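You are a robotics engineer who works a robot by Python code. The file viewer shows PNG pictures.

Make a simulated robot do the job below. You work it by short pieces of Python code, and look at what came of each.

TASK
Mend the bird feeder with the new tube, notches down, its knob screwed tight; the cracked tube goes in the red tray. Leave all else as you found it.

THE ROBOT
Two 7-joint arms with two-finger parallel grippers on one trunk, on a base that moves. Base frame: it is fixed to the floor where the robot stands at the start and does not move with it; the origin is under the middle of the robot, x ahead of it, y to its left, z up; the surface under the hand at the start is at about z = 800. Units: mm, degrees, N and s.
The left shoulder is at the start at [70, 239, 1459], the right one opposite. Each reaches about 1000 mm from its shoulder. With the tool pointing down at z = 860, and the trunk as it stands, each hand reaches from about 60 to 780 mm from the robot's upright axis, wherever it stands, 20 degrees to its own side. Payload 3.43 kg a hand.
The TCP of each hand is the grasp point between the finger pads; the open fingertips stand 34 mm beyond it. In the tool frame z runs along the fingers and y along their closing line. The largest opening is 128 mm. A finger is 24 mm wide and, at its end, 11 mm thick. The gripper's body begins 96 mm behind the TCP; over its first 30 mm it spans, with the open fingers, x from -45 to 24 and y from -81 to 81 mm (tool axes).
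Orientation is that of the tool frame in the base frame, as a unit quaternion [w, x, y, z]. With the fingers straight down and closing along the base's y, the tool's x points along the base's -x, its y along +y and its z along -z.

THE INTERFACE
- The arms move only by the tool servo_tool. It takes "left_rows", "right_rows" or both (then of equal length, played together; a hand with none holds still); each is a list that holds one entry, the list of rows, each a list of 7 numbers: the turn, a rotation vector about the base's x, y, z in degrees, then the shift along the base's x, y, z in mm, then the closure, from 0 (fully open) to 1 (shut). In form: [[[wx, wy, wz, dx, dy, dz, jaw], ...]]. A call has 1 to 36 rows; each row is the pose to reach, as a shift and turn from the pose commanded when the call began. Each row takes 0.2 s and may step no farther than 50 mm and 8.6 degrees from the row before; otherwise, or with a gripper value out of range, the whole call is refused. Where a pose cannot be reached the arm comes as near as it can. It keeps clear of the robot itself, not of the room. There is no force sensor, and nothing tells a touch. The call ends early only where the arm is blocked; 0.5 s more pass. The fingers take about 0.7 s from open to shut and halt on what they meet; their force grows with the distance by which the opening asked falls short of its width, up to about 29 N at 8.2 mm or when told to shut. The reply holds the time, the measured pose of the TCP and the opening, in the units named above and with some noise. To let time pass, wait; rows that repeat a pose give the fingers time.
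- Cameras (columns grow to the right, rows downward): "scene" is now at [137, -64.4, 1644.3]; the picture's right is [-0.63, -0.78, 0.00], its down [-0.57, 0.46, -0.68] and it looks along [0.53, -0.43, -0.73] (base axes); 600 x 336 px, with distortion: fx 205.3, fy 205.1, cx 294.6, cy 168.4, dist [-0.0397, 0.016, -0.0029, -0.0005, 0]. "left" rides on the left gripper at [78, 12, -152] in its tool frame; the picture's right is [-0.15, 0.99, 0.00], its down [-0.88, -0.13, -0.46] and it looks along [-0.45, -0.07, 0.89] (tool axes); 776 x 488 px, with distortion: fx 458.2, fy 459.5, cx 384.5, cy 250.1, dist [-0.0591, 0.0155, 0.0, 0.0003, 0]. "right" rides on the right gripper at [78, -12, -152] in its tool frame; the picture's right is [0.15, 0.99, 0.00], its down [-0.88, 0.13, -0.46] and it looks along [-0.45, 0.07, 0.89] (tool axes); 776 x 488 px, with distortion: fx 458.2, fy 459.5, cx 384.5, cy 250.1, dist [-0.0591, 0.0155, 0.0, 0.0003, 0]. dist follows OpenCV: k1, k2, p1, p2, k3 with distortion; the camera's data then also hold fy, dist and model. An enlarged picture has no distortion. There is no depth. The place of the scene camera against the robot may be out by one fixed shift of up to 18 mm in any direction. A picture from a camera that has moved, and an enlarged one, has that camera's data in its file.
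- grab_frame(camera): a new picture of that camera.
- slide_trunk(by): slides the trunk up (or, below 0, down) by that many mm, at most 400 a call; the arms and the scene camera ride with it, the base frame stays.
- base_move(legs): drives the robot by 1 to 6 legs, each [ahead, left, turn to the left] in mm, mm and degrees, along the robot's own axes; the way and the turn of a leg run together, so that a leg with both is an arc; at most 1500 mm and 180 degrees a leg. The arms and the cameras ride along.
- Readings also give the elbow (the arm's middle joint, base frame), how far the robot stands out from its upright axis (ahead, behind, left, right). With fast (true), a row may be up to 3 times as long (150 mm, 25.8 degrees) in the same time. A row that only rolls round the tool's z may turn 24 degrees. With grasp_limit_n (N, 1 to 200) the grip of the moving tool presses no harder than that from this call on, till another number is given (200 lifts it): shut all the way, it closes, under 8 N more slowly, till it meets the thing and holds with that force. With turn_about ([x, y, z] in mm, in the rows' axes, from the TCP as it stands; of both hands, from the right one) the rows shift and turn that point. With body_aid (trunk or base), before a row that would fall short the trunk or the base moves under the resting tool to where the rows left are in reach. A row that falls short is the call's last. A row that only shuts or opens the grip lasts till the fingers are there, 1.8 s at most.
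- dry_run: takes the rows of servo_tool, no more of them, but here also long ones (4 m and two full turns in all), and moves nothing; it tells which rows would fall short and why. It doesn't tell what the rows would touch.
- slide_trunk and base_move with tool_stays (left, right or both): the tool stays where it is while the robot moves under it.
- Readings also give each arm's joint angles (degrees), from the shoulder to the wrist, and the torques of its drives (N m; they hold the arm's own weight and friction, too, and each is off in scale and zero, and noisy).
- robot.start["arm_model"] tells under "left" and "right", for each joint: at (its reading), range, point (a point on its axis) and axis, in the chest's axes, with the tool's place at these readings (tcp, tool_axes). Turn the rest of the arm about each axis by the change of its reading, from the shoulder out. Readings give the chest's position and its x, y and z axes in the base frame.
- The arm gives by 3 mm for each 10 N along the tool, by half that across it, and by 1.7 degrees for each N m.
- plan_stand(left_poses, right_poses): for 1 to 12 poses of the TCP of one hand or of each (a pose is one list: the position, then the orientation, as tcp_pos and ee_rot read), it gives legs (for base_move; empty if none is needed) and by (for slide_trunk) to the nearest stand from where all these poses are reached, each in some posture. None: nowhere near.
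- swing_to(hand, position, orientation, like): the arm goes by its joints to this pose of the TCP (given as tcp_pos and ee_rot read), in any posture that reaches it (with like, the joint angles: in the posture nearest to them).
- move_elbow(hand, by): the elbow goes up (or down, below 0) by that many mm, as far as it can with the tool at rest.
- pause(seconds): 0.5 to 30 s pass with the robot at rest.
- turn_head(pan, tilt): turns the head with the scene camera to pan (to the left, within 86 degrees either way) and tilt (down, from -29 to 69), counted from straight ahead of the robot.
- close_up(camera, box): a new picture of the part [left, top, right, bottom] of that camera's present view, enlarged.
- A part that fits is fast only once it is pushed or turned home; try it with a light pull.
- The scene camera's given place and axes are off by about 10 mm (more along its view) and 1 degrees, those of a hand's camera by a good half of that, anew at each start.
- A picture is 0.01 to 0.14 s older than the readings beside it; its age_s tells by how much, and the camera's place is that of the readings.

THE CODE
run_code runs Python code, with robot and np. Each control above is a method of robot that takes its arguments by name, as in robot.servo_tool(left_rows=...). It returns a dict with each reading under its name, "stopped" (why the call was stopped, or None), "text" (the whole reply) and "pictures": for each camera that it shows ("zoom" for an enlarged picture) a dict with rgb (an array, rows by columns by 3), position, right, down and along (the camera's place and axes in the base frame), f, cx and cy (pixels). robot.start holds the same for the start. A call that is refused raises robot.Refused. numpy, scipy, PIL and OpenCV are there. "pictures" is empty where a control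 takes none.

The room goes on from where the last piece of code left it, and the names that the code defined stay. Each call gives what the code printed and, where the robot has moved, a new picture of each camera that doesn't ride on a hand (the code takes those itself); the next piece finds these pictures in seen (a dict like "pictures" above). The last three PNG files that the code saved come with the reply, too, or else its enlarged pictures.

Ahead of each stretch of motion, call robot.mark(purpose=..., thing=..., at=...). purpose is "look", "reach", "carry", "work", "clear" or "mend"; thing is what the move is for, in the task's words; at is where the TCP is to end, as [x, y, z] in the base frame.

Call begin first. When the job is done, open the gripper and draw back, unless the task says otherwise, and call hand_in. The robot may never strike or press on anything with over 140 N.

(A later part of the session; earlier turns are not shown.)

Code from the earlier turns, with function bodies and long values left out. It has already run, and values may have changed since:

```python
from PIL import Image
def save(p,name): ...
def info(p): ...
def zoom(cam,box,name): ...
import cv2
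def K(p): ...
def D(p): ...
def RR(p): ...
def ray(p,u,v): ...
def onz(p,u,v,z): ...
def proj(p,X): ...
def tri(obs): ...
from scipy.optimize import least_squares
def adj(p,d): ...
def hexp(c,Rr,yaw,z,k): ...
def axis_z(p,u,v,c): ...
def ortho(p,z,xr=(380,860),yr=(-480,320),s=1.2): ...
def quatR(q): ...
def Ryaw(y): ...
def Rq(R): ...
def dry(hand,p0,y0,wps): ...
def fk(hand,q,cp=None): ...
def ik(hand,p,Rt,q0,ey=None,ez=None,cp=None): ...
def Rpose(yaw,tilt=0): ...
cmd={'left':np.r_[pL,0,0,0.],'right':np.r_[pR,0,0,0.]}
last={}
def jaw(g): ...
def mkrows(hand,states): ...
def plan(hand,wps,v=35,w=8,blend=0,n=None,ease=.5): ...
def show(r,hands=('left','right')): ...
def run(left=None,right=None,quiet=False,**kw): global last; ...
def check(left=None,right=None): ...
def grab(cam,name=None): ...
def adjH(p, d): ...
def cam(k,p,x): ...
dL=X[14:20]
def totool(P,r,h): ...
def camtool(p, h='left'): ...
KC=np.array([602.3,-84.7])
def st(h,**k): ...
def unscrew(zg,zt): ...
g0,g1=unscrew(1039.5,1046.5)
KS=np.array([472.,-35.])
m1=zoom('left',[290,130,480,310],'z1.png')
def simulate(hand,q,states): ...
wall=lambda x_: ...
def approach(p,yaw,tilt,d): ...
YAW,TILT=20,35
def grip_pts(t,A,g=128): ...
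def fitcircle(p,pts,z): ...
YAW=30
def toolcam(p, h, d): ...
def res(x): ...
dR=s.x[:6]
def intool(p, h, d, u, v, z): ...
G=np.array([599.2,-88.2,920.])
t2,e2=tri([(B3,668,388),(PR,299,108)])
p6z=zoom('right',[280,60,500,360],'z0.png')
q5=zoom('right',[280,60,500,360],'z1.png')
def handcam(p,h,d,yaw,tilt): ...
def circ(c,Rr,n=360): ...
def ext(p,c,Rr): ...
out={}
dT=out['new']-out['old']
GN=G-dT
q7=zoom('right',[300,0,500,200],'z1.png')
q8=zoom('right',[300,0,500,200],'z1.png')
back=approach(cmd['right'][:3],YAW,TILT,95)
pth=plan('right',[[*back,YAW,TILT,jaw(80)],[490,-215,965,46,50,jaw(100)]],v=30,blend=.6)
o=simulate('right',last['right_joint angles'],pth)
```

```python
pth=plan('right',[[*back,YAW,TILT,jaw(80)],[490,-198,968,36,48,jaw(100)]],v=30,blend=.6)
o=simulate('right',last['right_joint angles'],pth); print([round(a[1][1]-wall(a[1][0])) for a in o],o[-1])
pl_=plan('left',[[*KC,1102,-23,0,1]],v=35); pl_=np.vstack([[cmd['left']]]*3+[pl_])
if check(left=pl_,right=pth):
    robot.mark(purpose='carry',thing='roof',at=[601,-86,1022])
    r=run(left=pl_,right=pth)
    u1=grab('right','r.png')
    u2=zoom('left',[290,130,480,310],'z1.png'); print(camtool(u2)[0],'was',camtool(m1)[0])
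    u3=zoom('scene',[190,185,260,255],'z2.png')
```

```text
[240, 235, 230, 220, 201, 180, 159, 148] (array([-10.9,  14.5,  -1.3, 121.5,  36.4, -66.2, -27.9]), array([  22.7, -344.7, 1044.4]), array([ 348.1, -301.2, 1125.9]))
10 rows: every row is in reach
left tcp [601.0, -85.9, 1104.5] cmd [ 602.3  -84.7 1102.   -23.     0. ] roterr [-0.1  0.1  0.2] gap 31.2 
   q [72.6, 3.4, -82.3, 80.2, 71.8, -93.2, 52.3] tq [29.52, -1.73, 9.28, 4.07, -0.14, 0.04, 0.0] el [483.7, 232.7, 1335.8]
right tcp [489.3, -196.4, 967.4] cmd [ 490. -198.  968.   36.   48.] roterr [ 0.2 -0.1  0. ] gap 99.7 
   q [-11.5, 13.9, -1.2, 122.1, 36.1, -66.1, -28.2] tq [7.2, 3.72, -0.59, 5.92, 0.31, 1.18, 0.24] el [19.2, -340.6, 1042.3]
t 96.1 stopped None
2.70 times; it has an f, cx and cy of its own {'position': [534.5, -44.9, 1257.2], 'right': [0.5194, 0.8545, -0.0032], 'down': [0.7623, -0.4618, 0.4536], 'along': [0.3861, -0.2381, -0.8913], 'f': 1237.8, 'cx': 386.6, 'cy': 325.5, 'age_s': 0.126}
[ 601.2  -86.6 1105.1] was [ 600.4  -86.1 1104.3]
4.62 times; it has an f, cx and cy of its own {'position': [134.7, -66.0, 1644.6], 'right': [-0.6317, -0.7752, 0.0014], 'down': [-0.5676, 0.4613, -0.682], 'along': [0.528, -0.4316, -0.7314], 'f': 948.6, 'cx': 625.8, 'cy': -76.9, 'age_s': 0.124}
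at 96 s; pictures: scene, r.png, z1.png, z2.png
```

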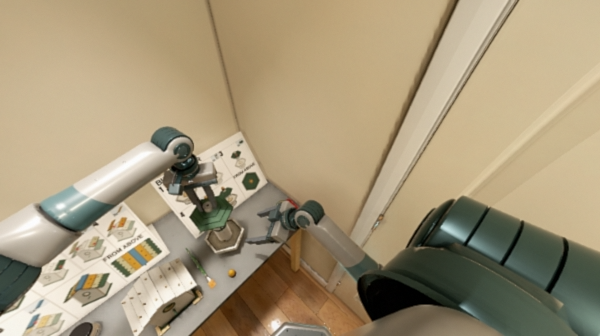

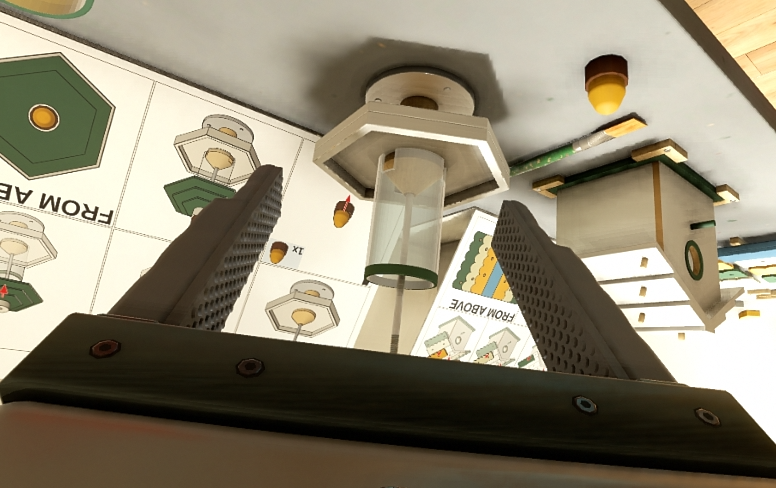

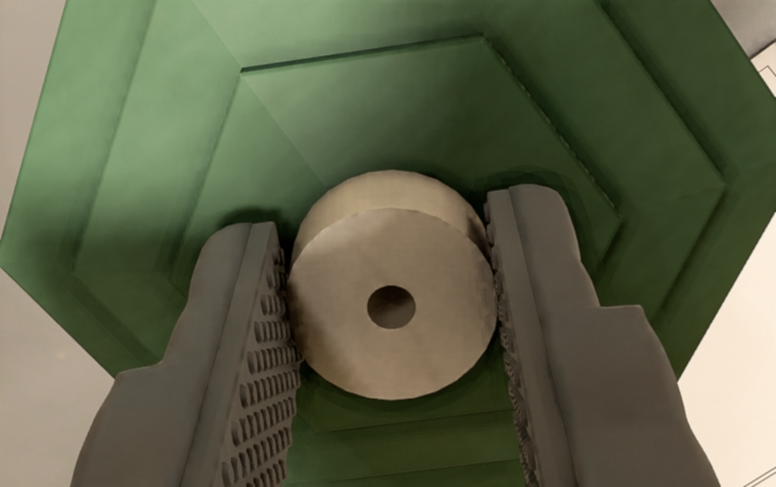

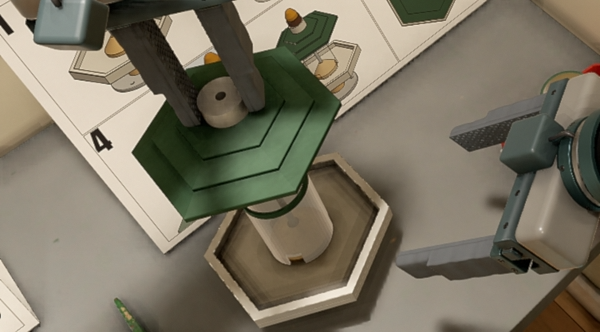

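```python
r=run(left=[st('left',z=z_) for z_ in (1095,1086,1079,1073,1068)])
u4=zoom('left',[290,130,480,310],'z1.png'); print(camtool(u4)[0])
u5=zoom('right',[300,220,520,370],'z2.png')
```

```text
left tcp [600.9, -86.4, 1069.9] cmd [ 602.3  -84.7 1068.   -23.     0. ] roterr [-0.1  0.1  0.2] gap 31.2 
   q [70.8, 3.3, -84.6, 78.5, 70.4, -90.1, 51.4] tq [29.15, -1.29, 9.12, 4.14, -0.08, 0.06, -0.01] el [478.2, 232.1, 1319.2]
t 97.4 stopped None
2.70 times; it has an f, cx and cy of its own {'position': [534.8, -46.0, 1220.5], 'right': [0.5182, 0.8552, -0.0001], 'down': [0.7623, -0.4618, 0.4536], 'along': [0.3878, -0.2352, -0.8912], 'f': 1237.8, 'cx': 386.6, 'cy': 325.5, 'age_s': 0.124}
[ 601.8  -87.2 1068.4]
3.23 times; it has an f, cx and cy of its own {'position': [364.0, -303.9, 1012.8], 'right': [-0.6617, 0.7423, -0.1061], 'down': [0.1261, 0.2496, 0.9601], 'along': [0.7391, 0.6218, -0.2587], 'f': 1481.7, 'cx': 304.4, 'cy': 97.3, 'age_s': 0.124}
at 97 s; pictures: scene, z1.png, z2.png
```

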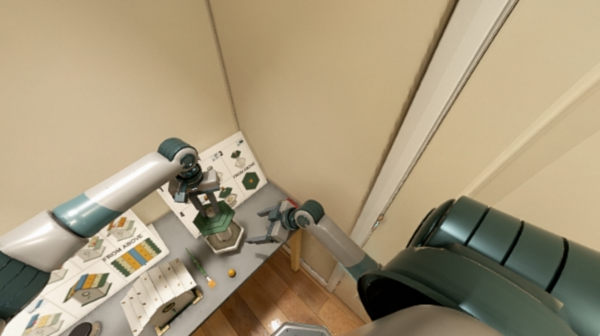

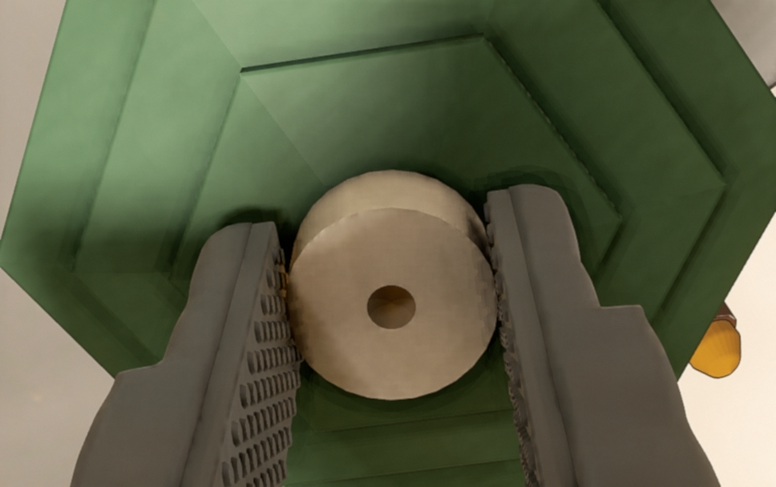

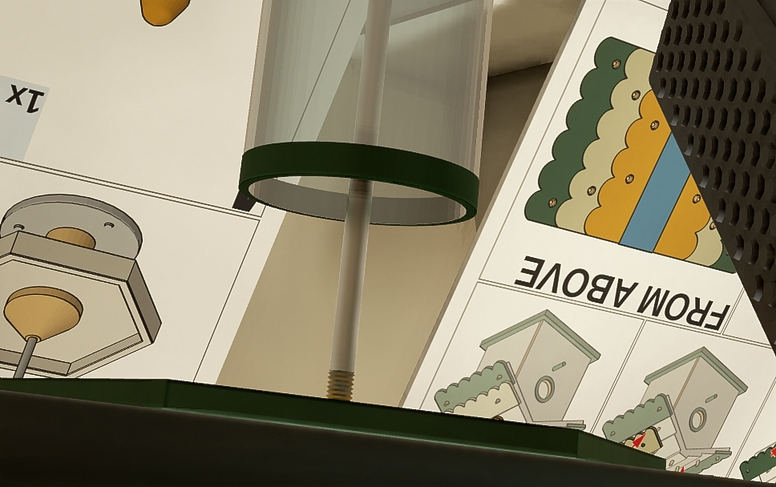

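```python
for zs_ in ((1062,1056),(1050,1044),(1038,1032),(1025,1019.5)):
    r=run(left=[st('left',z=z_) for z_ in zs_],quiet=True); lag=r['left_tcp_pos'][2]-cmd['left'][2]; print(r['left_tcp_pos'],round(lag,1),r['left_joint torques'])
    if lag>4.5: break
u6=zoom('left',[290,130,480,310],'z1.png'); print(camtool(u6)[0])
u7=zoom('right',[290,120,530,370],'z2.png')
```

```text
[601.6, -84.4, 1058.0] 2.0 [29.49, -0.94, 9.29, 4.98, -0.12, -0.02, 0.06]
[600.3, -85.5, 1046.1] 2.1 [29.11, -1.24, 8.96, 4.65, -0.1, -0.04, 0.04]
[600.4, -85.2, 1033.9] 1.9 [29.17, -1.88, 9.16, 4.87, -0.2, 0.03, 0.08]
[600.0, -84.8, 1022.7] 3.2 [29.04, -1.42, 8.54, 5.09, -0.2, -0.08, 0.08]
2.70 times; it has an f, cx and cy of its own {'position': [532.8, -45.3, 1173.6], 'right': [0.5162, 0.8565, -0.0021], 'down': [0.7636, -0.4591, 0.454], 'along': [0.3879, -0.2359, -0.891], 'f': 1237.8, 'cx': 386.6, 'cy': 325.5, 'age_s': 0.118}
[ 599.8  -86.6 1021.5]
1.94 times; it has an f, cx and cy of its own {'position': [364.0, -303.9, 1012.9], 'right': [-0.6616, 0.7423, -0.1061], 'down': [0.1258, 0.2494, 0.9602], 'along': [0.7392, 0.6219, -0.2583], 'f': 887.0, 'cx': 337.8, 'cy': 253.7, 'age_s': 0.118}
at 100 s; pictures: scene, z1.png, z2.png
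```

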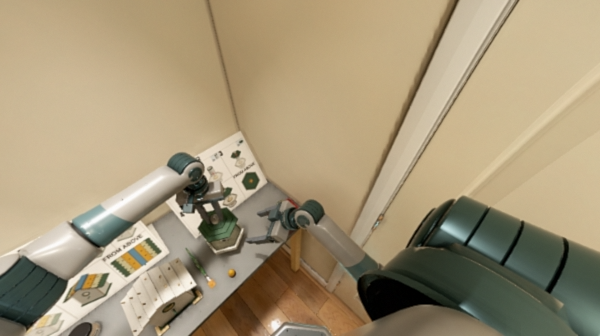

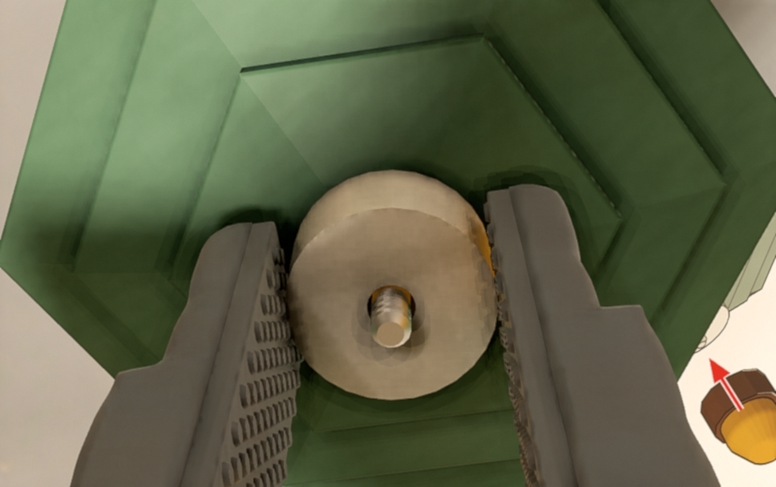

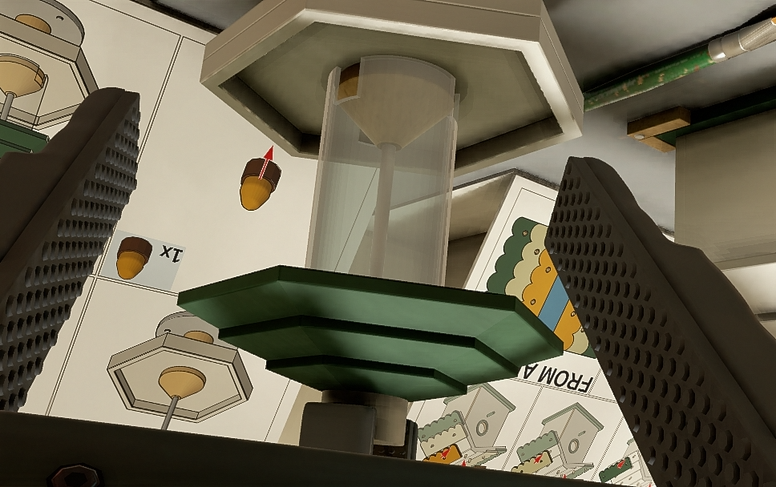

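```python
robot.mark(purpose='clear',thing='roof',at=[601,-86,1062])
r=run(left=[st('left',jaw=jaw(50))]*2,quiet=True)
v0=zoom('left',[290,130,480,310],'z0.png')
robot.mark(purpose='reach',thing='knob',at=[471,-36,840])
pth=plan('left',[[*KC,1064,-23,0,jaw(50)],[*KS,1060,-23,0,jaw(50)],[*KS,850,-23,0,jaw(48)]],v=32,blend=.7)
pth=np.vstack([pth,[[*KS,837.5,-23,0,jaw(48)]]]); print(pth[:,:3])
if check(left=pth):
    r=run(left=pth)
    v1=zoom('left',[310,170,470,300],'z1.png'); print(camtool(v1)[0])
    v2=zoom('right',[290,120,530,370],'z2.png')
```

```text
2.70 times; it has an f, cx and cy of its own {'position': [532.9, -44.6, 1172.9], 'right': [0.5194, 0.8545, -0.001], 'down': [0.7615, -0.4624, 0.4541], 'along': [0.3875, -0.2367, -0.8909], 'f': 1237.8, 'cx': 386.6, 'cy': 325.5, 'age_s': 0.134}
[[ 602.3  -84.7 1034.7]
 [ 596.   -82.3 1058. ]
 [ 573.1  -73.6 1063.1]
 [ 544.8  -62.8 1062.2]
 [ 516.5  -52.  1061.4]
 [ 488.7  -41.4 1059.9]
 [ 473.4  -35.5 1045.6]
 [ 472.   -35.  1016.7]
 [ 472.   -35.   986.4]
 [ 472.   -35.   956.1]
 [ 472.   -35.   925.8]
 [ 472.   -35.   895.5]
 [ 472.   -35.   865.2]
 [ 472.   -35.   850. ]
 [ 472.   -35.   837.5]]
15 rows: every row is in reach
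left tcp [470.5, -35.3, 840.5] cmd [472.  -35.  837.5 -23.    0. ] roterr [0.  0.  0.2] gap 48.9 
   q [50.4, 9.7, -96.3, 84.1, 51.1, -75.3, 59.1] tq [23.25, -2.48, 7.47, 6.16, 0.04, -0.07, 0.04] el [396.7, 278.7, 1181.8]
t 105.2 stopped None
3.75 times; it has an f, cx and cy of its own {'position': [403.3, 5.5, 991.8], 'right': [0.5185, 0.8551, -0.0001], 'down': [0.7619, -0.4619, 0.4541], 'along': [0.3882, -0.2355, -0.891], 'f': 1717.1, 'cx': 367.2, 'cy': 300.2, 'age_s': 0.109}
[470.4 -35.8 839.7]
1.94 times; it has an f, cx and cy of its own {'position': [364.0, -303.6, 1012.9], 'right': [-0.6616, 0.7423, -0.1065], 'down': [0.1256, 0.2497, 0.9601], 'along': [0.7393, 0.6218, -0.2584], 'f': 887.0, 'cx': 337.8, 'cy': 253.7, 'age_s': 0.109}
at 105 s; pictures: scene, z0.png, z1.png, z2.png
```

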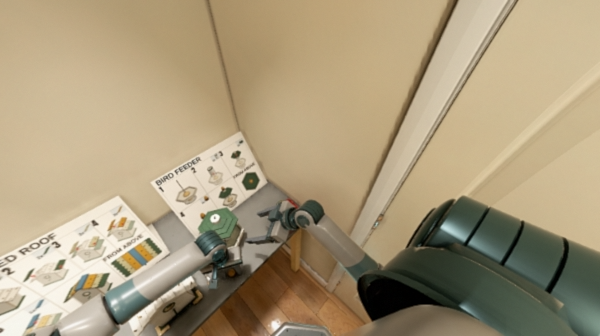

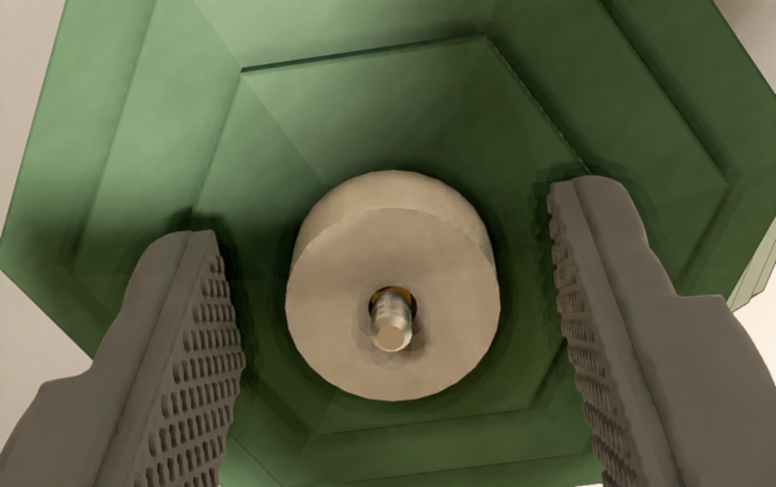

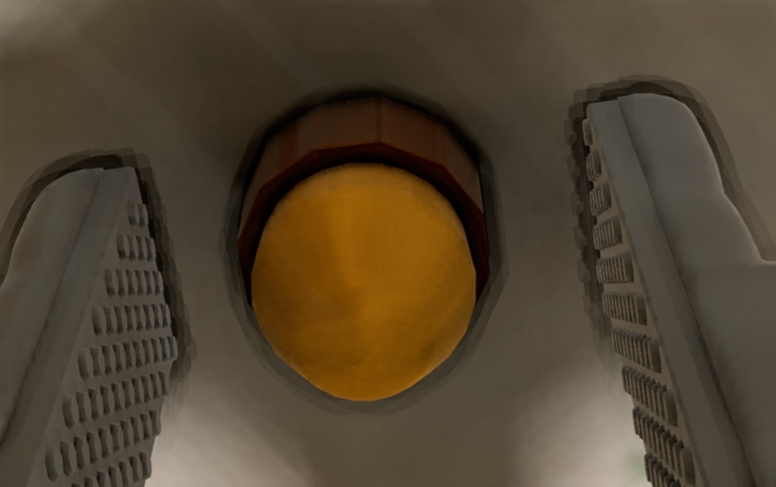

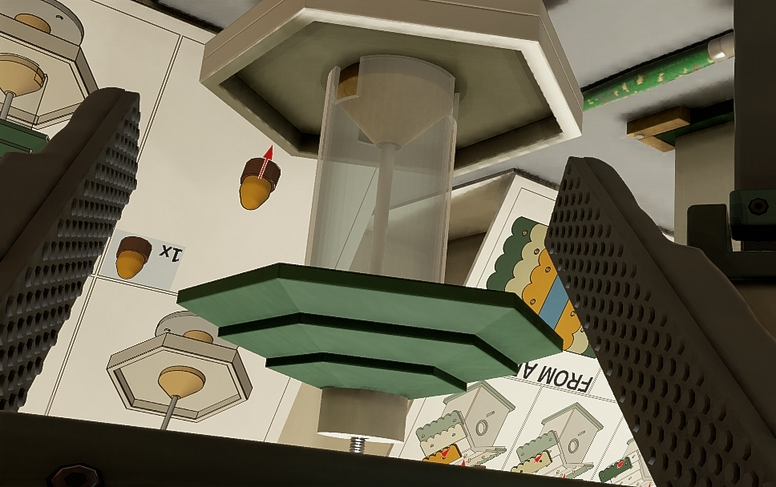

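```python
r=run(left=[st('left',jaw=1)],grasp_limit_n=200)
w0=zoom('left',[310,170,470,300],'z0.png')
robot.mark(purpose='carry',thing='knob',at=[601,-86,1042])
pth=plan('left',[[*KS,960,-23,0,1],[*KS,1060,5,0,1],[*KC,1068,95,0,1],[*KC,1050,100,0,1]],v=34,w=8,blend=.7); print(pth[:,:4])
if check(left=pth):
    r=run(left=pth)
    w1=zoom('left',[290,130,480,310],'z1.png'); print(camtool(w1)[0])
    w2=zoom('right',[350,300,440,375],'z2.png')
```

```text
left tcp [470.4, -35.8, 840.6] cmd [472.  -35.  837.5 -23.    0. ] roterr [0.  0.  0.2] gap 26.4 
   q [50.4, 9.6, -96.2, 84.0, 51.2, -75.3, 59.0] tq [23.49, -1.52, 7.48, 5.74, 0.07, -0.04, 0.04] el [396.0, 282.3, 1180.7]
t 105.7 stopped None
3.75 times; it has an f, cx and cy of its own {'position': [403.5, 5.6, 993.5], 'right': [0.5185, 0.8551, -0.0009], 'down': [0.7624, -0.4618, 0.4532], 'along': [0.3872, -0.2356, -0.8914], 'f': 1717.1, 'cx': 367.2, 'cy': 300.2, 'age_s': 0.125}
[[ 472.   -35.   854.5  -23. ]
 [ 472.   -35.   888.4  -23. ]
 [ 472.   -35.   922.4  -23. ]
 [ 472.   -35.   955.6  -21.8]
 [ 472.   -35.   985.5  -15.9]
 [ 472.   -35.  1014.    -7.9]
 [ 472.1  -35.  1042.3    0.1]
 [ 477.1  -36.9 1058.9    8.1]
 [ 488.1  -41.1 1061.    16.1]
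 [ 499.6  -45.5 1061.7   24.1]
 [ 511.2  -50.  1062.4   32.1]
 [ 522.8  -54.4 1063.1   40.1]
 [ 534.3  -58.8 1063.8   48.1]
 [ 545.9  -63.2 1064.5   56.1]
 [ 557.5  -67.6 1065.2   64. ]
 [ 569.   -72.  1066.    72. ]
 [ 580.6  -76.4 1066.7   80. ]
 [ 592.2  -80.8 1067.4   88. ]
 [ 601.3  -84.3 1061.9   96. ]
 [ 602.3  -84.7 1050.   100. ]]
20 rows: every row is in reach
left tcp [600.5, -86.4, 1051.9] cmd [ 602.3  -84.7 1050.   100.     0. ] roterr [-0.2 -0.   0.1] gap 26.4 
   q [57.2, -0.1, -66.2, 77.1, 51.7, -102.0, 165.9] tq [27.49, -3.62, 7.08, 6.34, -0.09, -0.06, -0.01] el [435.9, 208.1, 1237.0]
t 110.3 stopped None
2.70 times; it has an f, cx and cy of its own {'position': [601.7, -164.9, 1202.9], 'right': [-0.9996, -0.0282, 0.0004], 'down': [-0.025, 0.8907, 0.4538], 'along': [-0.0132, 0.4536, -0.8911], 'f': 1237.8, 'cx': 386.6, 'cy': 325.5, 'age_s': 0.133}
[ 599.9  -86.2 1050.8]
6.46 times; it has an f, cx and cy of its own {'position': [363.8, -303.5, 1013.0], 'right': [-0.6616, 0.7422, -0.1065], 'down': [0.1255, 0.2496, 0.9602], 'along': [0.7393, 0.6219, -0.2583], 'f': 2961.8, 'cx': 319.8, 'cy': -321.7, 'age_s': 0.133}
at 110 s; pictures: scene, z0.png, z1.png, z2.png
```

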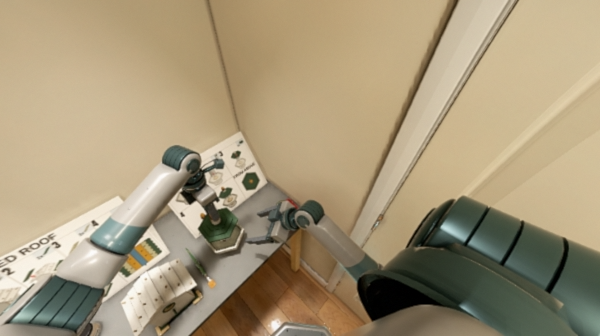

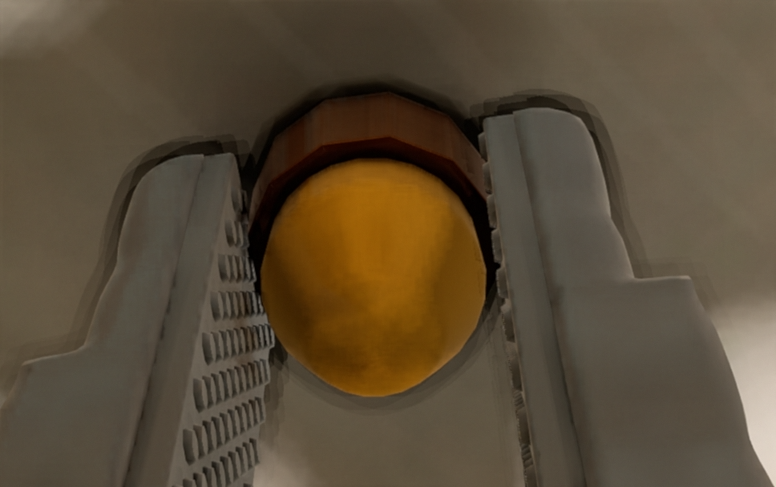

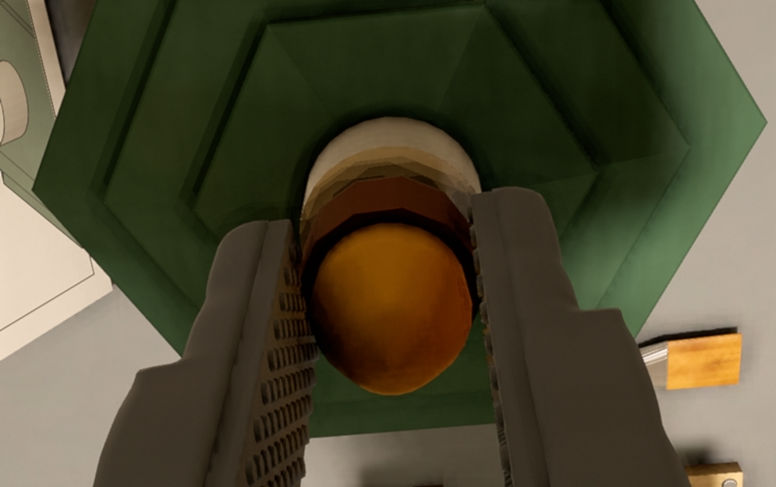

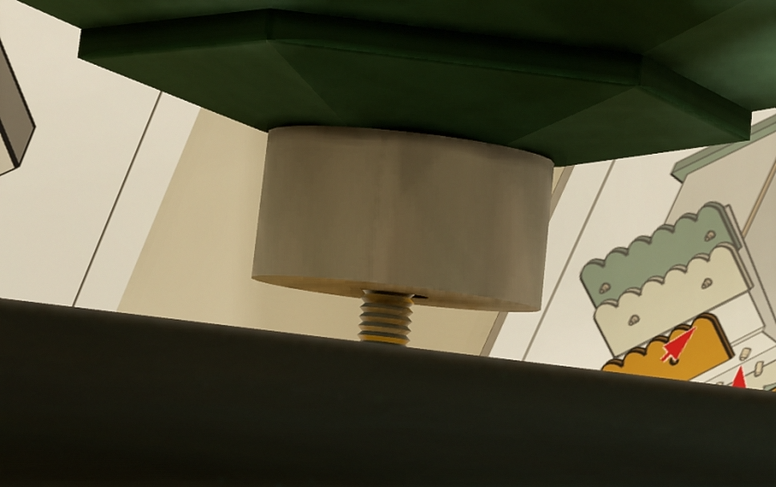

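```python
def hexfit(p,third,outer):
    hc=handcam(p,'left',dL,100,0)
    def f(x):
        o=[]
        for (u,v,k) in third: o+=list(proj(hc,hexp(x[:2],37.9,x[3],x[2]-24.6,k))[0]-[u,v])
        for (u,v,k) in outer: o+=list(proj(hc,hexp(x[:2],74.4,x[3],x[2]-43.8,k))[0]-[u,v])
        return o
    s=least_squares(f,[0,0,-40,7]); return s.x,np.abs(s.fun).max().round(1)
print('held on rod',hexfit(e2,[(258,32,-1),(487,11,-2),(605,185,3),(181,218,0)],[(14,206,0)]))
print('just freed',hexfit(g1,[(262,25,-1),(481,4,-2),(595,172,3),(187,205,0)],[(26,195,0),(767,120,3)]))
print('now',hexfit(w1,[(270,24,-1),(484,5,-2),(598,172,3),(192,201,0)],[(33,190,0),(767,122,3)]))
KC2=KC+[-0.7,1.4]
robot.mark(purpose='work',thing='knob',at=[601,-86,1038])
r=run(left=[[*KC2,z_,100,0,1] for z_ in (1047,1044,1041,1039)])
w3=zoom('left',[290,130,480,310],'z1.png'); print(camtool(w3)[0])
w4=zoom('right',[350,300,440,375],'z2.png')
```

```text
Traceback (most recent call last):
  File "code51", line 9, in <module>
    print('held on rod',hexfit(e2,[(258,32,-1),(487,11,-2),(605,185,3),(181,218,0)],[(14,206,0)]))
                        ~~~~~~^^^^^^^^^^^^^^^^^^^^^^^^^^^^^^^^^^^^^^^^^^^^^^^^^^^^^^^^^^^^^^^^^^^
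  File "code51", line 2, in hexfit
    hc=handcam(p,'left',dL,100,0)
  File "code43", line 2, in handcam
    q=toolcam(p,h,d); Rt=Rpose(yaw,tilt)
  File "code36", line 5, in toolcam
    q=dict(p); q['position']=np.array([78,12*sg,-152.]); q['right'],q['down'],q['along']=Mt; return adjH(q,d)
TypeError: cannot convert dictionary update sequence element #0 to a sequence
at 110 s; pictures: none, as the robot has not moved
```

```python
print('held on rod',hexfit(g1,[(258,32,-1),(487,11,-2),(605,185,3),(181,218,0)],[(14,206,0)]))
print('just freed',hexfit(g1,[(262,25,-1),(481,4,-2),(595,172,3),(187,205,0)],[(26,195,0),(767,120,3)]))
print('now',hexfit(w1,[(270,24,-1),(484,5,-2),(598,172,3),(192,201,0)],[(33,190,0),(767,122,3)]))
KC2=KC+[-0.7,1.4]
robot.mark(purpose='work',thing='knob',at=[601,-86,1038])
r=run(left=[[*KC2,z_,100,0,1] for z_ in (1047,1044,1041,1039)])
w3=zoom('left',[290,130,480,310],'z1.png'); print(camtool(w3)[0])
w4=zoom('right',[350,300,440,375],'z2.png')
```

```text
held on rod (array([ -0.4,  -2.1, -37.9,   7.5]), np.float64(5.1))
just freed (array([ -0.1,  -1.1, -47.1,   7.7]), np.float64(4.8))
now (array([ -0.9,  -0.6, -49.7,   7.2]), np.float64(5.1))
left tcp [601.1, -85.6, 1042.9] cmd [ 601.6  -83.3 1039.   100.     0. ] roterr [-0.2 -0.4 -0.2] gap 26.4 
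   q [56.5, 0.2, -66.4, 77.1, 51.0, -101.1, 165.5] tq [22.93, -2.13, 4.78, 4.83, 0.36, -0.8, -0.01] el [434.3, 211.0, 1232.7]
t 111.3 stopped None
2.70 times; it has an f, cx and cy of its own {'position': [601.8, -163.0, 1196.2], 'right': [-0.9997, -0.0241, -0.0051], 'down': [-0.0238, 0.892, 0.4513], 'along': [-0.0063, 0.4514, -0.8923], 'f': 1237.8, 'cx': 386.6, 'cy': 325.5, 'age_s': 0.114}
[ 601.2  -84.7 1043.9]
6.46 times; it has an f, cx and cy of its own {'position': [363.0, -303.3, 1013.4], 'right': [-0.6616, 0.742, -0.1083], 'down': [0.1239, 0.2506, 0.9601], 'along': [0.7395, 0.6217, -0.2577], 'f': 2961.8, 'cx': 319.8, 'cy': -321.7, 'age_s': 0.115}
at 111 s; pictures: scene, z1.png, z2.png
```

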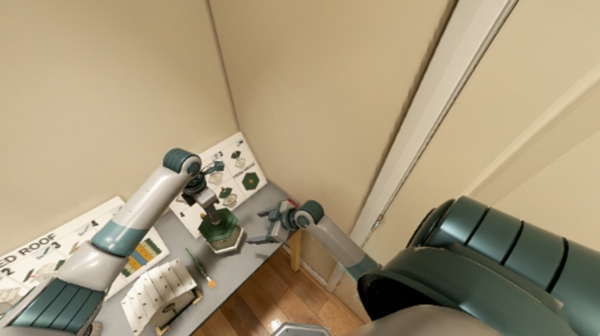

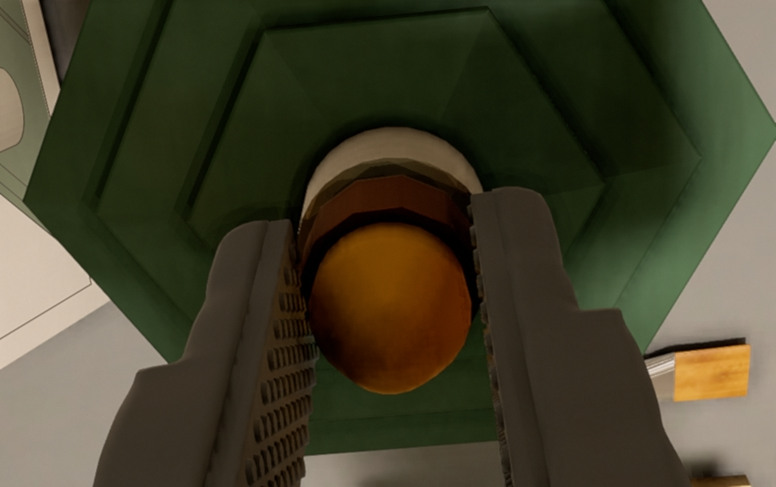

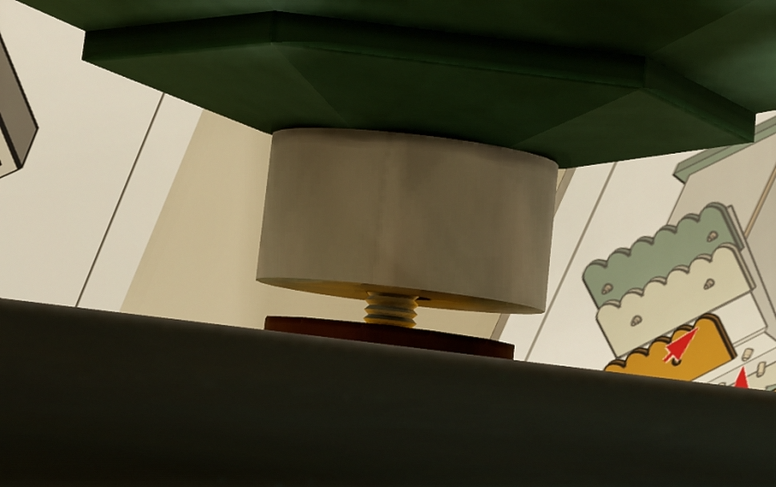

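```python
def gapview(name):
    return zoom('right',[365,320,425,365],name)
x0_=gapview('z0.png')
r=run(left=plan('left',[[*KC,1038.5,-230,0,1]],w=21))
x1=zoom('left',[290,130,480,310],'z1.png')
x2=gapview('z2.png')
```

```text
10.79 times; it has an f, cx and cy of its own {'position': [363.0, -303.3, 1013.4], 'right': [-0.6616, 0.742, -0.1083], 'down': [0.1239, 0.2506, 0.9601], 'along': [0.7395, 0.6217, -0.2577], 'f': 4941.9, 'cx': 274.6, 'cy': -753.0, 'age_s': 0.115}
left tcp [601.5, -84.7, 1042.6] cmd [ 602.3  -84.7 1038.5 -230.     0. ] roterr [ 0.3  0.  -0.1] gap 26.3 
   q [77.4, 2.3, -99.8, 76.2, 79.9, -77.3, -153.8] tq [28.07, -0.45, 7.66, 1.79, -0.37, 0.26, 0.02] el [489.0, 227.4, 1360.9]
t 115.4 stopped None
2.70 times; it has an f, cx and cy of its own {'position': [641.2, -153.7, 1193.4], 'right': [-0.851, -0.525, 0.0004], 'down': [-0.4663, 0.7562, 0.4592], 'along': [-0.2414, 0.3906, -0.8884], 'f': 1237.8, 'cx': 386.6, 'cy': 325.5, 'age_s': 0.124}
10.79 times; it has an f, cx and cy of its own {'position': [365.1, -303.5, 1011.3], 'right': [-0.6622, 0.7415, -0.1074], 'down': [0.1249, 0.2506, 0.96], 'along': [0.7388, 0.6224, -0.2587], 'f': 4941.9, 'cx': 274.6, 'cy': -753.0, 'age_s': 0.124}
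at 115 s; pictures: scene, z0.png, z1.png, z2.png
```

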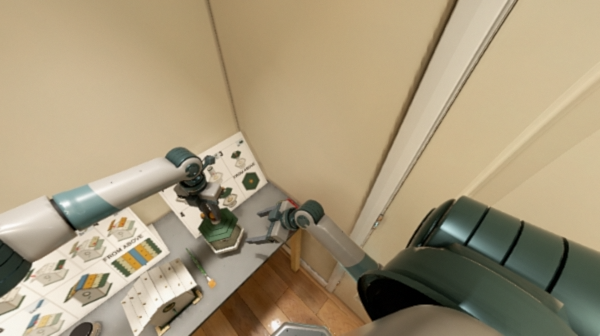

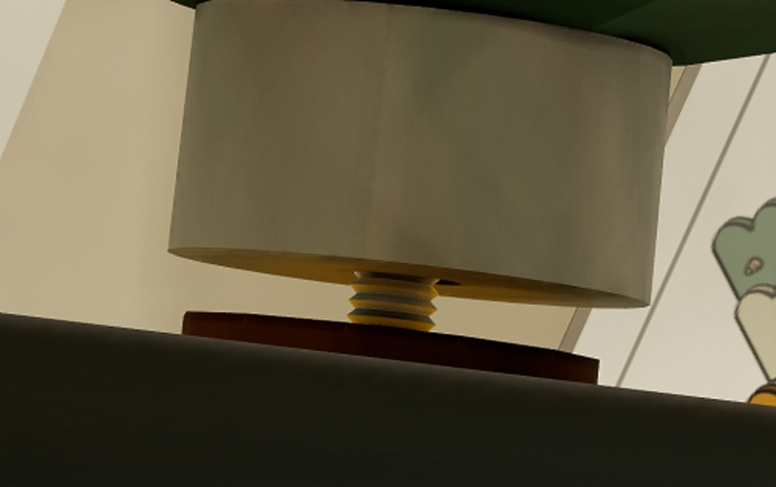

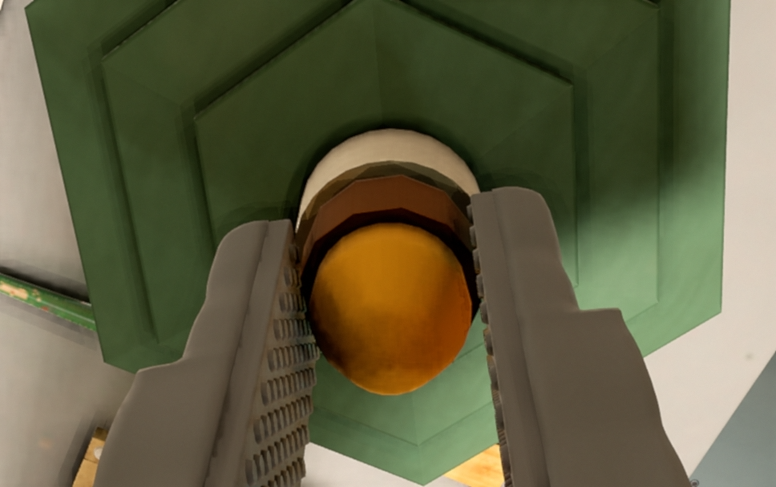

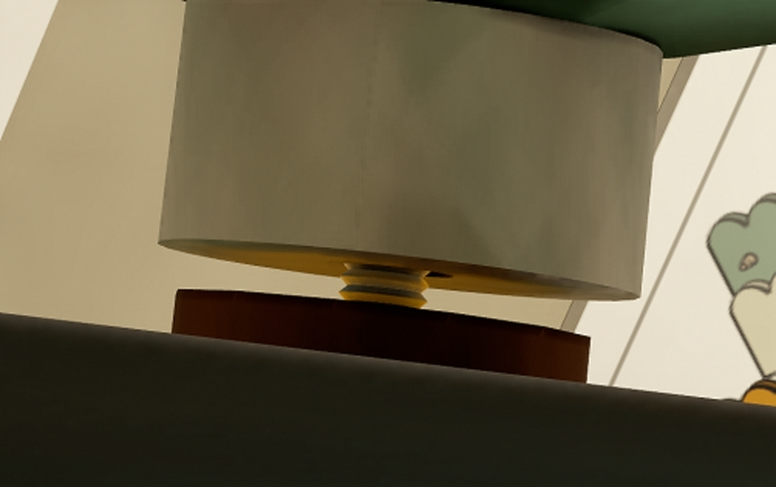

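```python
def screw(zg,y1=-230,y0=100,w=21):
    run(left=[st('left',z=zg,jaw=jaw(44))]*2,quiet=True)
    run(left=plan('left',[st('left',yaw=y0)],w=23),quiet=True)
    run(left=[st('left',jaw=1)],quiet=True)
    return run(left=plan('left',[st('left',yaw=y1,z=zg-1)],w=w))
screw(1039); x3=gapview('z0.png')
screw(1038.3); x4=gapview('z2.png')
x5=zoom('left',[290,130,480,310],'z1.png')
```

```text
left tcp [601.1, -85.9, 1039.0] cmd [ 602.3  -84.7 1038.  -230.     0. ] roterr [-0.3 -0.  -0.1] gap 26.3 
   q [78.0, 2.5, -100.6, 76.7, 80.4, -76.2, -153.4] tq [29.14, -0.45, 8.37, 4.11, 0.79, -0.75, -0.03] el [487.0, 227.1, 1363.5]
t 125.2 stopped None
10.79 times; it has an f, cx and cy of its own {'position': [365.6, -304.0, 1010.9], 'right': [-0.6623, 0.7416, -0.1066], 'down': [0.1257, 0.2503, 0.96], 'along': [0.7386, 0.6224, -0.2591], 'f': 4941.9, 'cx': 274.6, 'cy': -753.0, 'age_s': 0.105}
left tcp [600.1, -84.9, 1039.0] cmd [ 602.3  -84.7 1037.3 -230.     0. ] roterr [-0.1  0.2 -0.3] gap 26.4 
   q [78.4, 2.3, -101.3, 76.7, 81.0, -76.0, -153.7] tq [27.84, -1.4, 8.93, 4.2, 0.66, 0.08, -0.03] el [491.4, 225.5, 1365.5]
t 134.6 stopped None
10.79 times; it has an f, cx and cy of its own {'position': [365.4, -303.3, 1011.2], 'right': [-0.6625, 0.7414, -0.107], 'down': [0.1259, 0.251, 0.9598], 'along': [0.7384, 0.6224, -0.2596], 'f': 4941.9, 'cx': 274.6, 'cy': -753.0, 'age_s': 0.121}
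2.70 times; it has an f, cx and cy of its own {'position': [641.3, -151.2, 1190.7], 'right': [-0.8546, -0.5192, 0.0012], 'down': [-0.4617, 0.7609, 0.456], 'along': [-0.2377, 0.3892, -0.89], 'f': 1237.8, 'cx': 386.6, 'cy': 325.5, 'age_s': 0.121}
at 135 s; pictures: scene, z0.png, z2.png, z1.png
```

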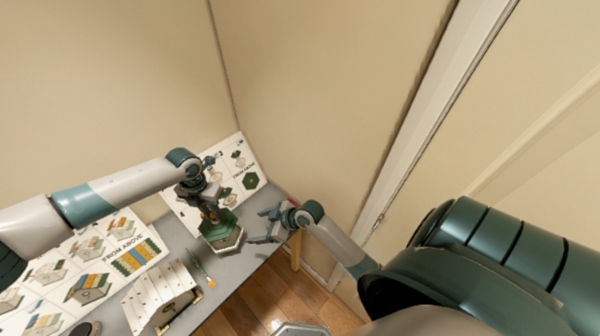

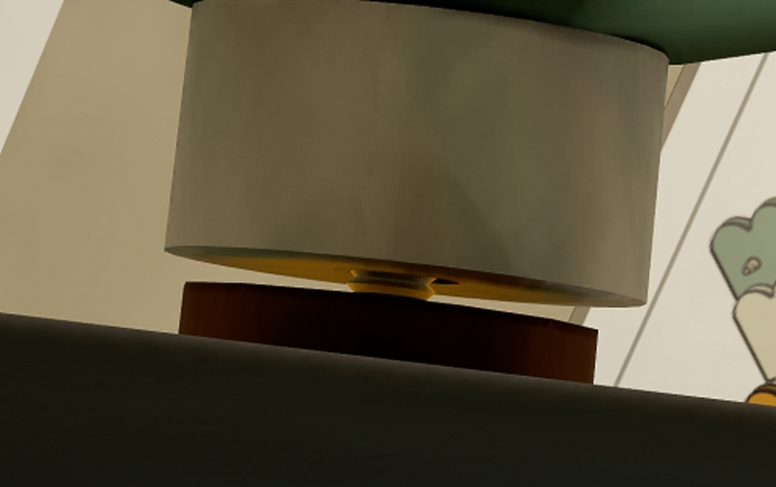

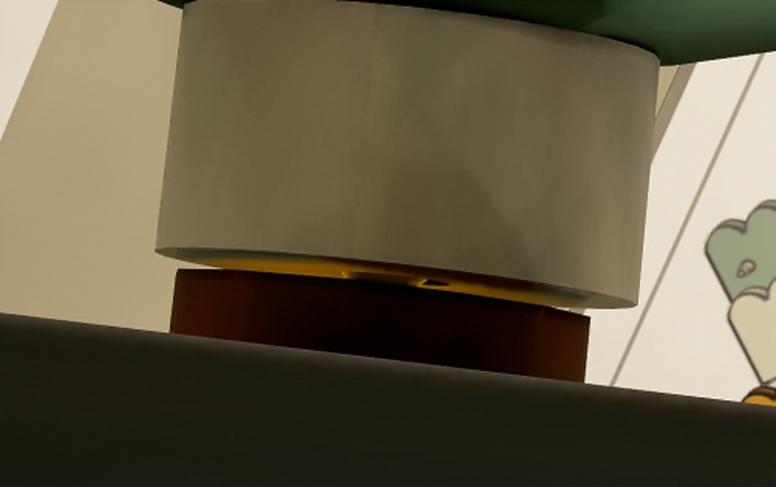

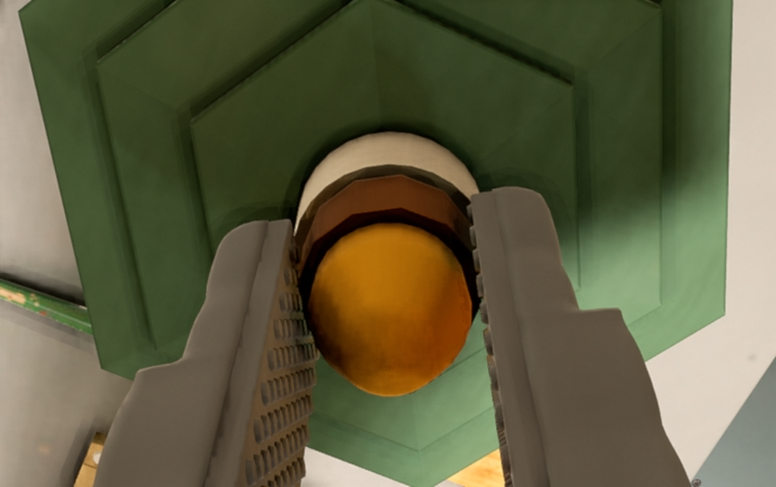

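```python
screw(1037.8); x6=gapview('z2.png')
x7=zoom('left',[290,130,480,310],'z1.png')
```

```text
left tcp [601.5, -85.4, 1038.3] cmd [ 602.3  -84.7 1036.8 -230.     0. ] roterr [ 0.1  0.2 -0.1] gap 26.0 
   q [77.9, 2.2, -100.7, 76.2, 80.7, -76.5, -153.8] tq [31.26, -2.58, 10.75, 3.32, 0.16, 0.58, 0.01] el [487.7, 224.9, 1361.2]
t 143.8 stopped None
10.79 times; it has an f, cx and cy of its own {'position': [365.3, -303.1, 1011.3], 'right': [-0.6624, 0.7414, -0.1073], 'down': [0.1254, 0.251, 0.9599], 'along': [0.7386, 0.6224, -0.2593], 'f': 4941.9, 'cx': 274.6, 'cy': -753.0, 'age_s': 0.137}
2.70 times; it has an f, cx and cy of its own {'position': [641.8, -152.3, 1188.9], 'right': [-0.8514, -0.5245, 0.0024], 'down': [-0.4646, 0.7566, 0.4602], 'along': [-0.2432, 0.3906, -0.8879], 'f': 1237.8, 'cx': 386.6, 'cy': 325.5, 'age_s': 0.104}
at 144 s; pictures: scene, z2.png, z1.png
```

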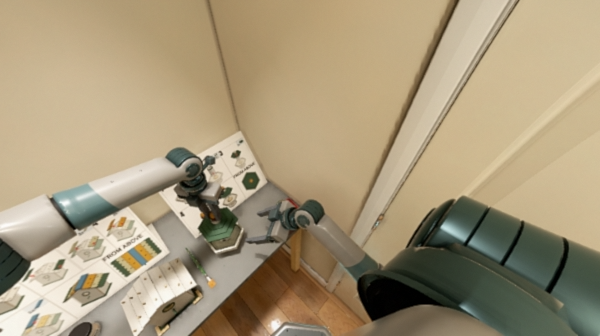

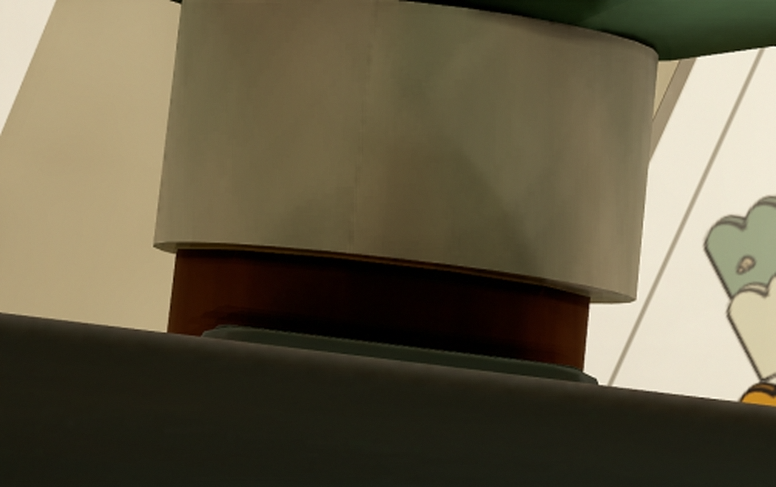

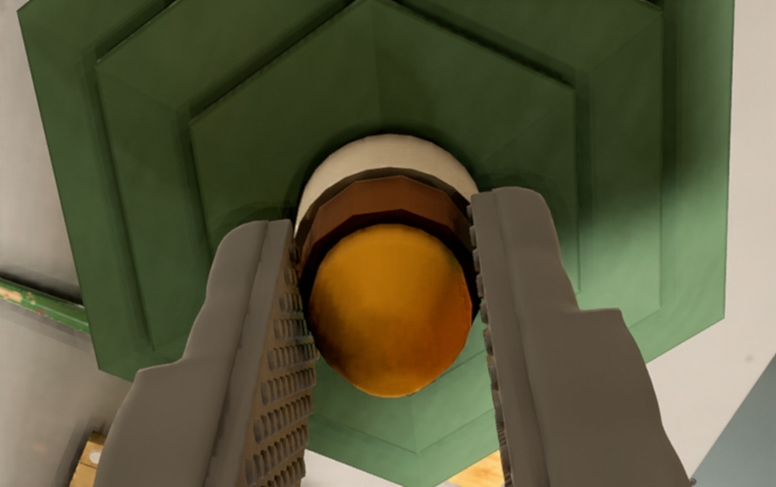

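```python
run(left=[st('left',z=1037.3,jaw=jaw(44))]*2,quiet=True)
run(left=plan('left',[st('left',yaw=-20)],w=23),quiet=True)
run(left=[st('left',jaw=1)],quiet=True)
r=run(left=plan('left',[st('left',yaw=-120,z=1037)],w=18))
ims=[]
def knobview():
    z=robot.close_up(camera='left',box=[345,175,430,235])['pictures']['zoom']; return np.asarray(z['rgb']).astype(np.uint8)
def yawerr(r): return np.degrees((quatR(r['left_ee_rot'])*Rpose(cmd['left'][3]).inv()).as_rotvec())[2]
ims.append(knobview())
for k in range(5):
    r=run(left=[st('left',yaw=cmd['left'][3]-12)],quiet=True); tq=r['left_joint torques'][6]
    print(cmd['left'][3],'tq7',tq,'yawerr',round(yawerr(r),2),'gap',r['left_finger_gap']); ims.append(knobview())
    if tq<-0.25: break
ims=[cv2.resize(np.clip(i.astype(float)*1.8,0,255).astype(np.uint8),(388,244)) for i in ims]
while len(ims)<6: ims.append(ims[0]*0)
Image.fromarray(np.vstack([np.hstack(ims[:3]),np.hstack(ims[3:])])).save('z1.png')
x8=gapview('z2.png')
```

```text
left tcp [601.5, -85.3, 1038.7] cmd [ 602.3  -84.7 1037.  -120.     0. ] roterr [0.4 0.1 0.3] gap 26.2 
   q [74.0, 2.6, -94.9, 75.8, 75.6, -81.0, -44.6] tq [29.53, -2.68, 9.2, 3.67, 0.15, 0.57, 0.0] el [482.4, 224.4, 1337.2]
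t 150.3 stopped None
-132.0 tq7 -0.1 yawerr 0.26 gap 26.2
-144.0 tq7 -0.23 yawerr 0.22 gap 26.2
-156.0 tq7 -0.27 yawerr 0.37 gap 26.4
10.79 times; it has an f, cx and cy of its own {'position': [365.2, -303.3, 1011.1], 'right': [-0.6624, 0.7415, -0.1068], 'down': [0.1257, 0.2506, 0.96], 'along': [0.7385, 0.6224, -0.2592], 'f': 4941.9, 'cx': 274.6, 'cy': -753.0, 'age_s': 0.104}
at 152 s; pictures: scene, z1.png, z2.png
```

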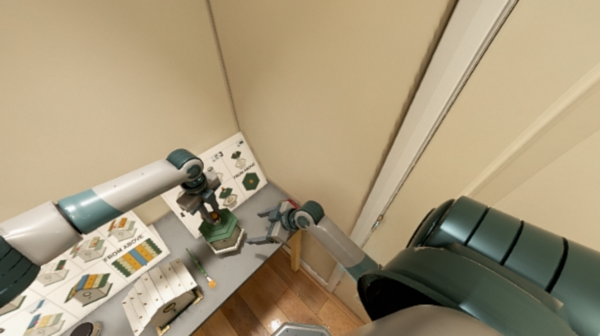

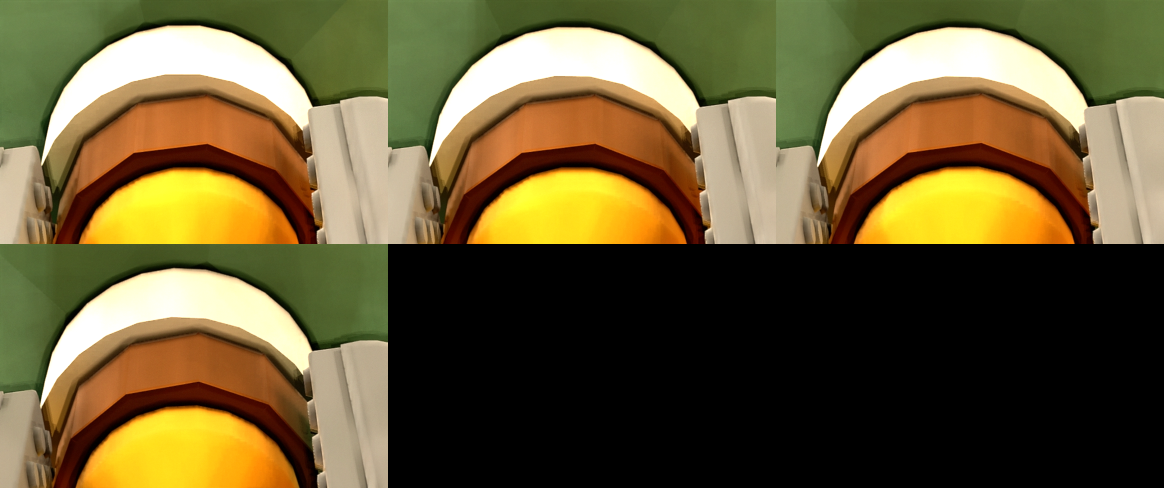

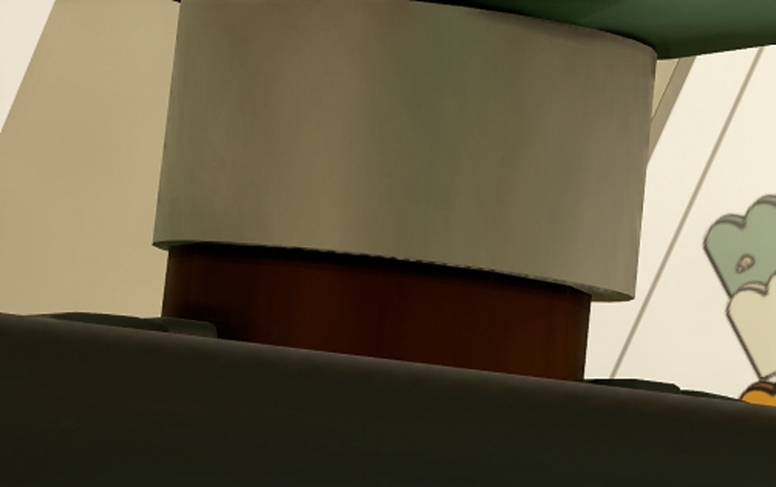

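```python
ims=[knobview()]
for k in range(2):
    r=run(left=[st('left',yaw=cmd['left'][3]-9)],quiet=True); tq=r['left_joint torques'][6]
    print(cmd['left'][3],'tq7',tq,'yawerr',round(yawerr(r),2),'gap',r['left_finger_gap']); ims.append(knobview())
ims=[cv2.resize(np.clip(i.astype(float)*1.8,0,255).astype(np.uint8),(388,244)) for i in ims]
Image.fromarray(np.hstack(ims)).save('z1.png')
x9=gapview('z2.png')
```

```text
-165.0 tq7 -0.38 yawerr 0.51 gap 26.4
-174.0 tq7 -0.19 yawerr 0.65 gap 27.0
10.79 times; it has an f, cx and cy of its own {'position': [364.9, -303.2, 1011.3], 'right': [-0.6623, 0.7415, -0.1072], 'down': [0.1253, 0.2507, 0.96], 'along': [0.7386, 0.6224, -0.259], 'f': 4941.9, 'cx': 274.6, 'cy': -753.0, 'age_s': 0.118}
at 154 s; pictures: scene, z1.png, z2.png
```

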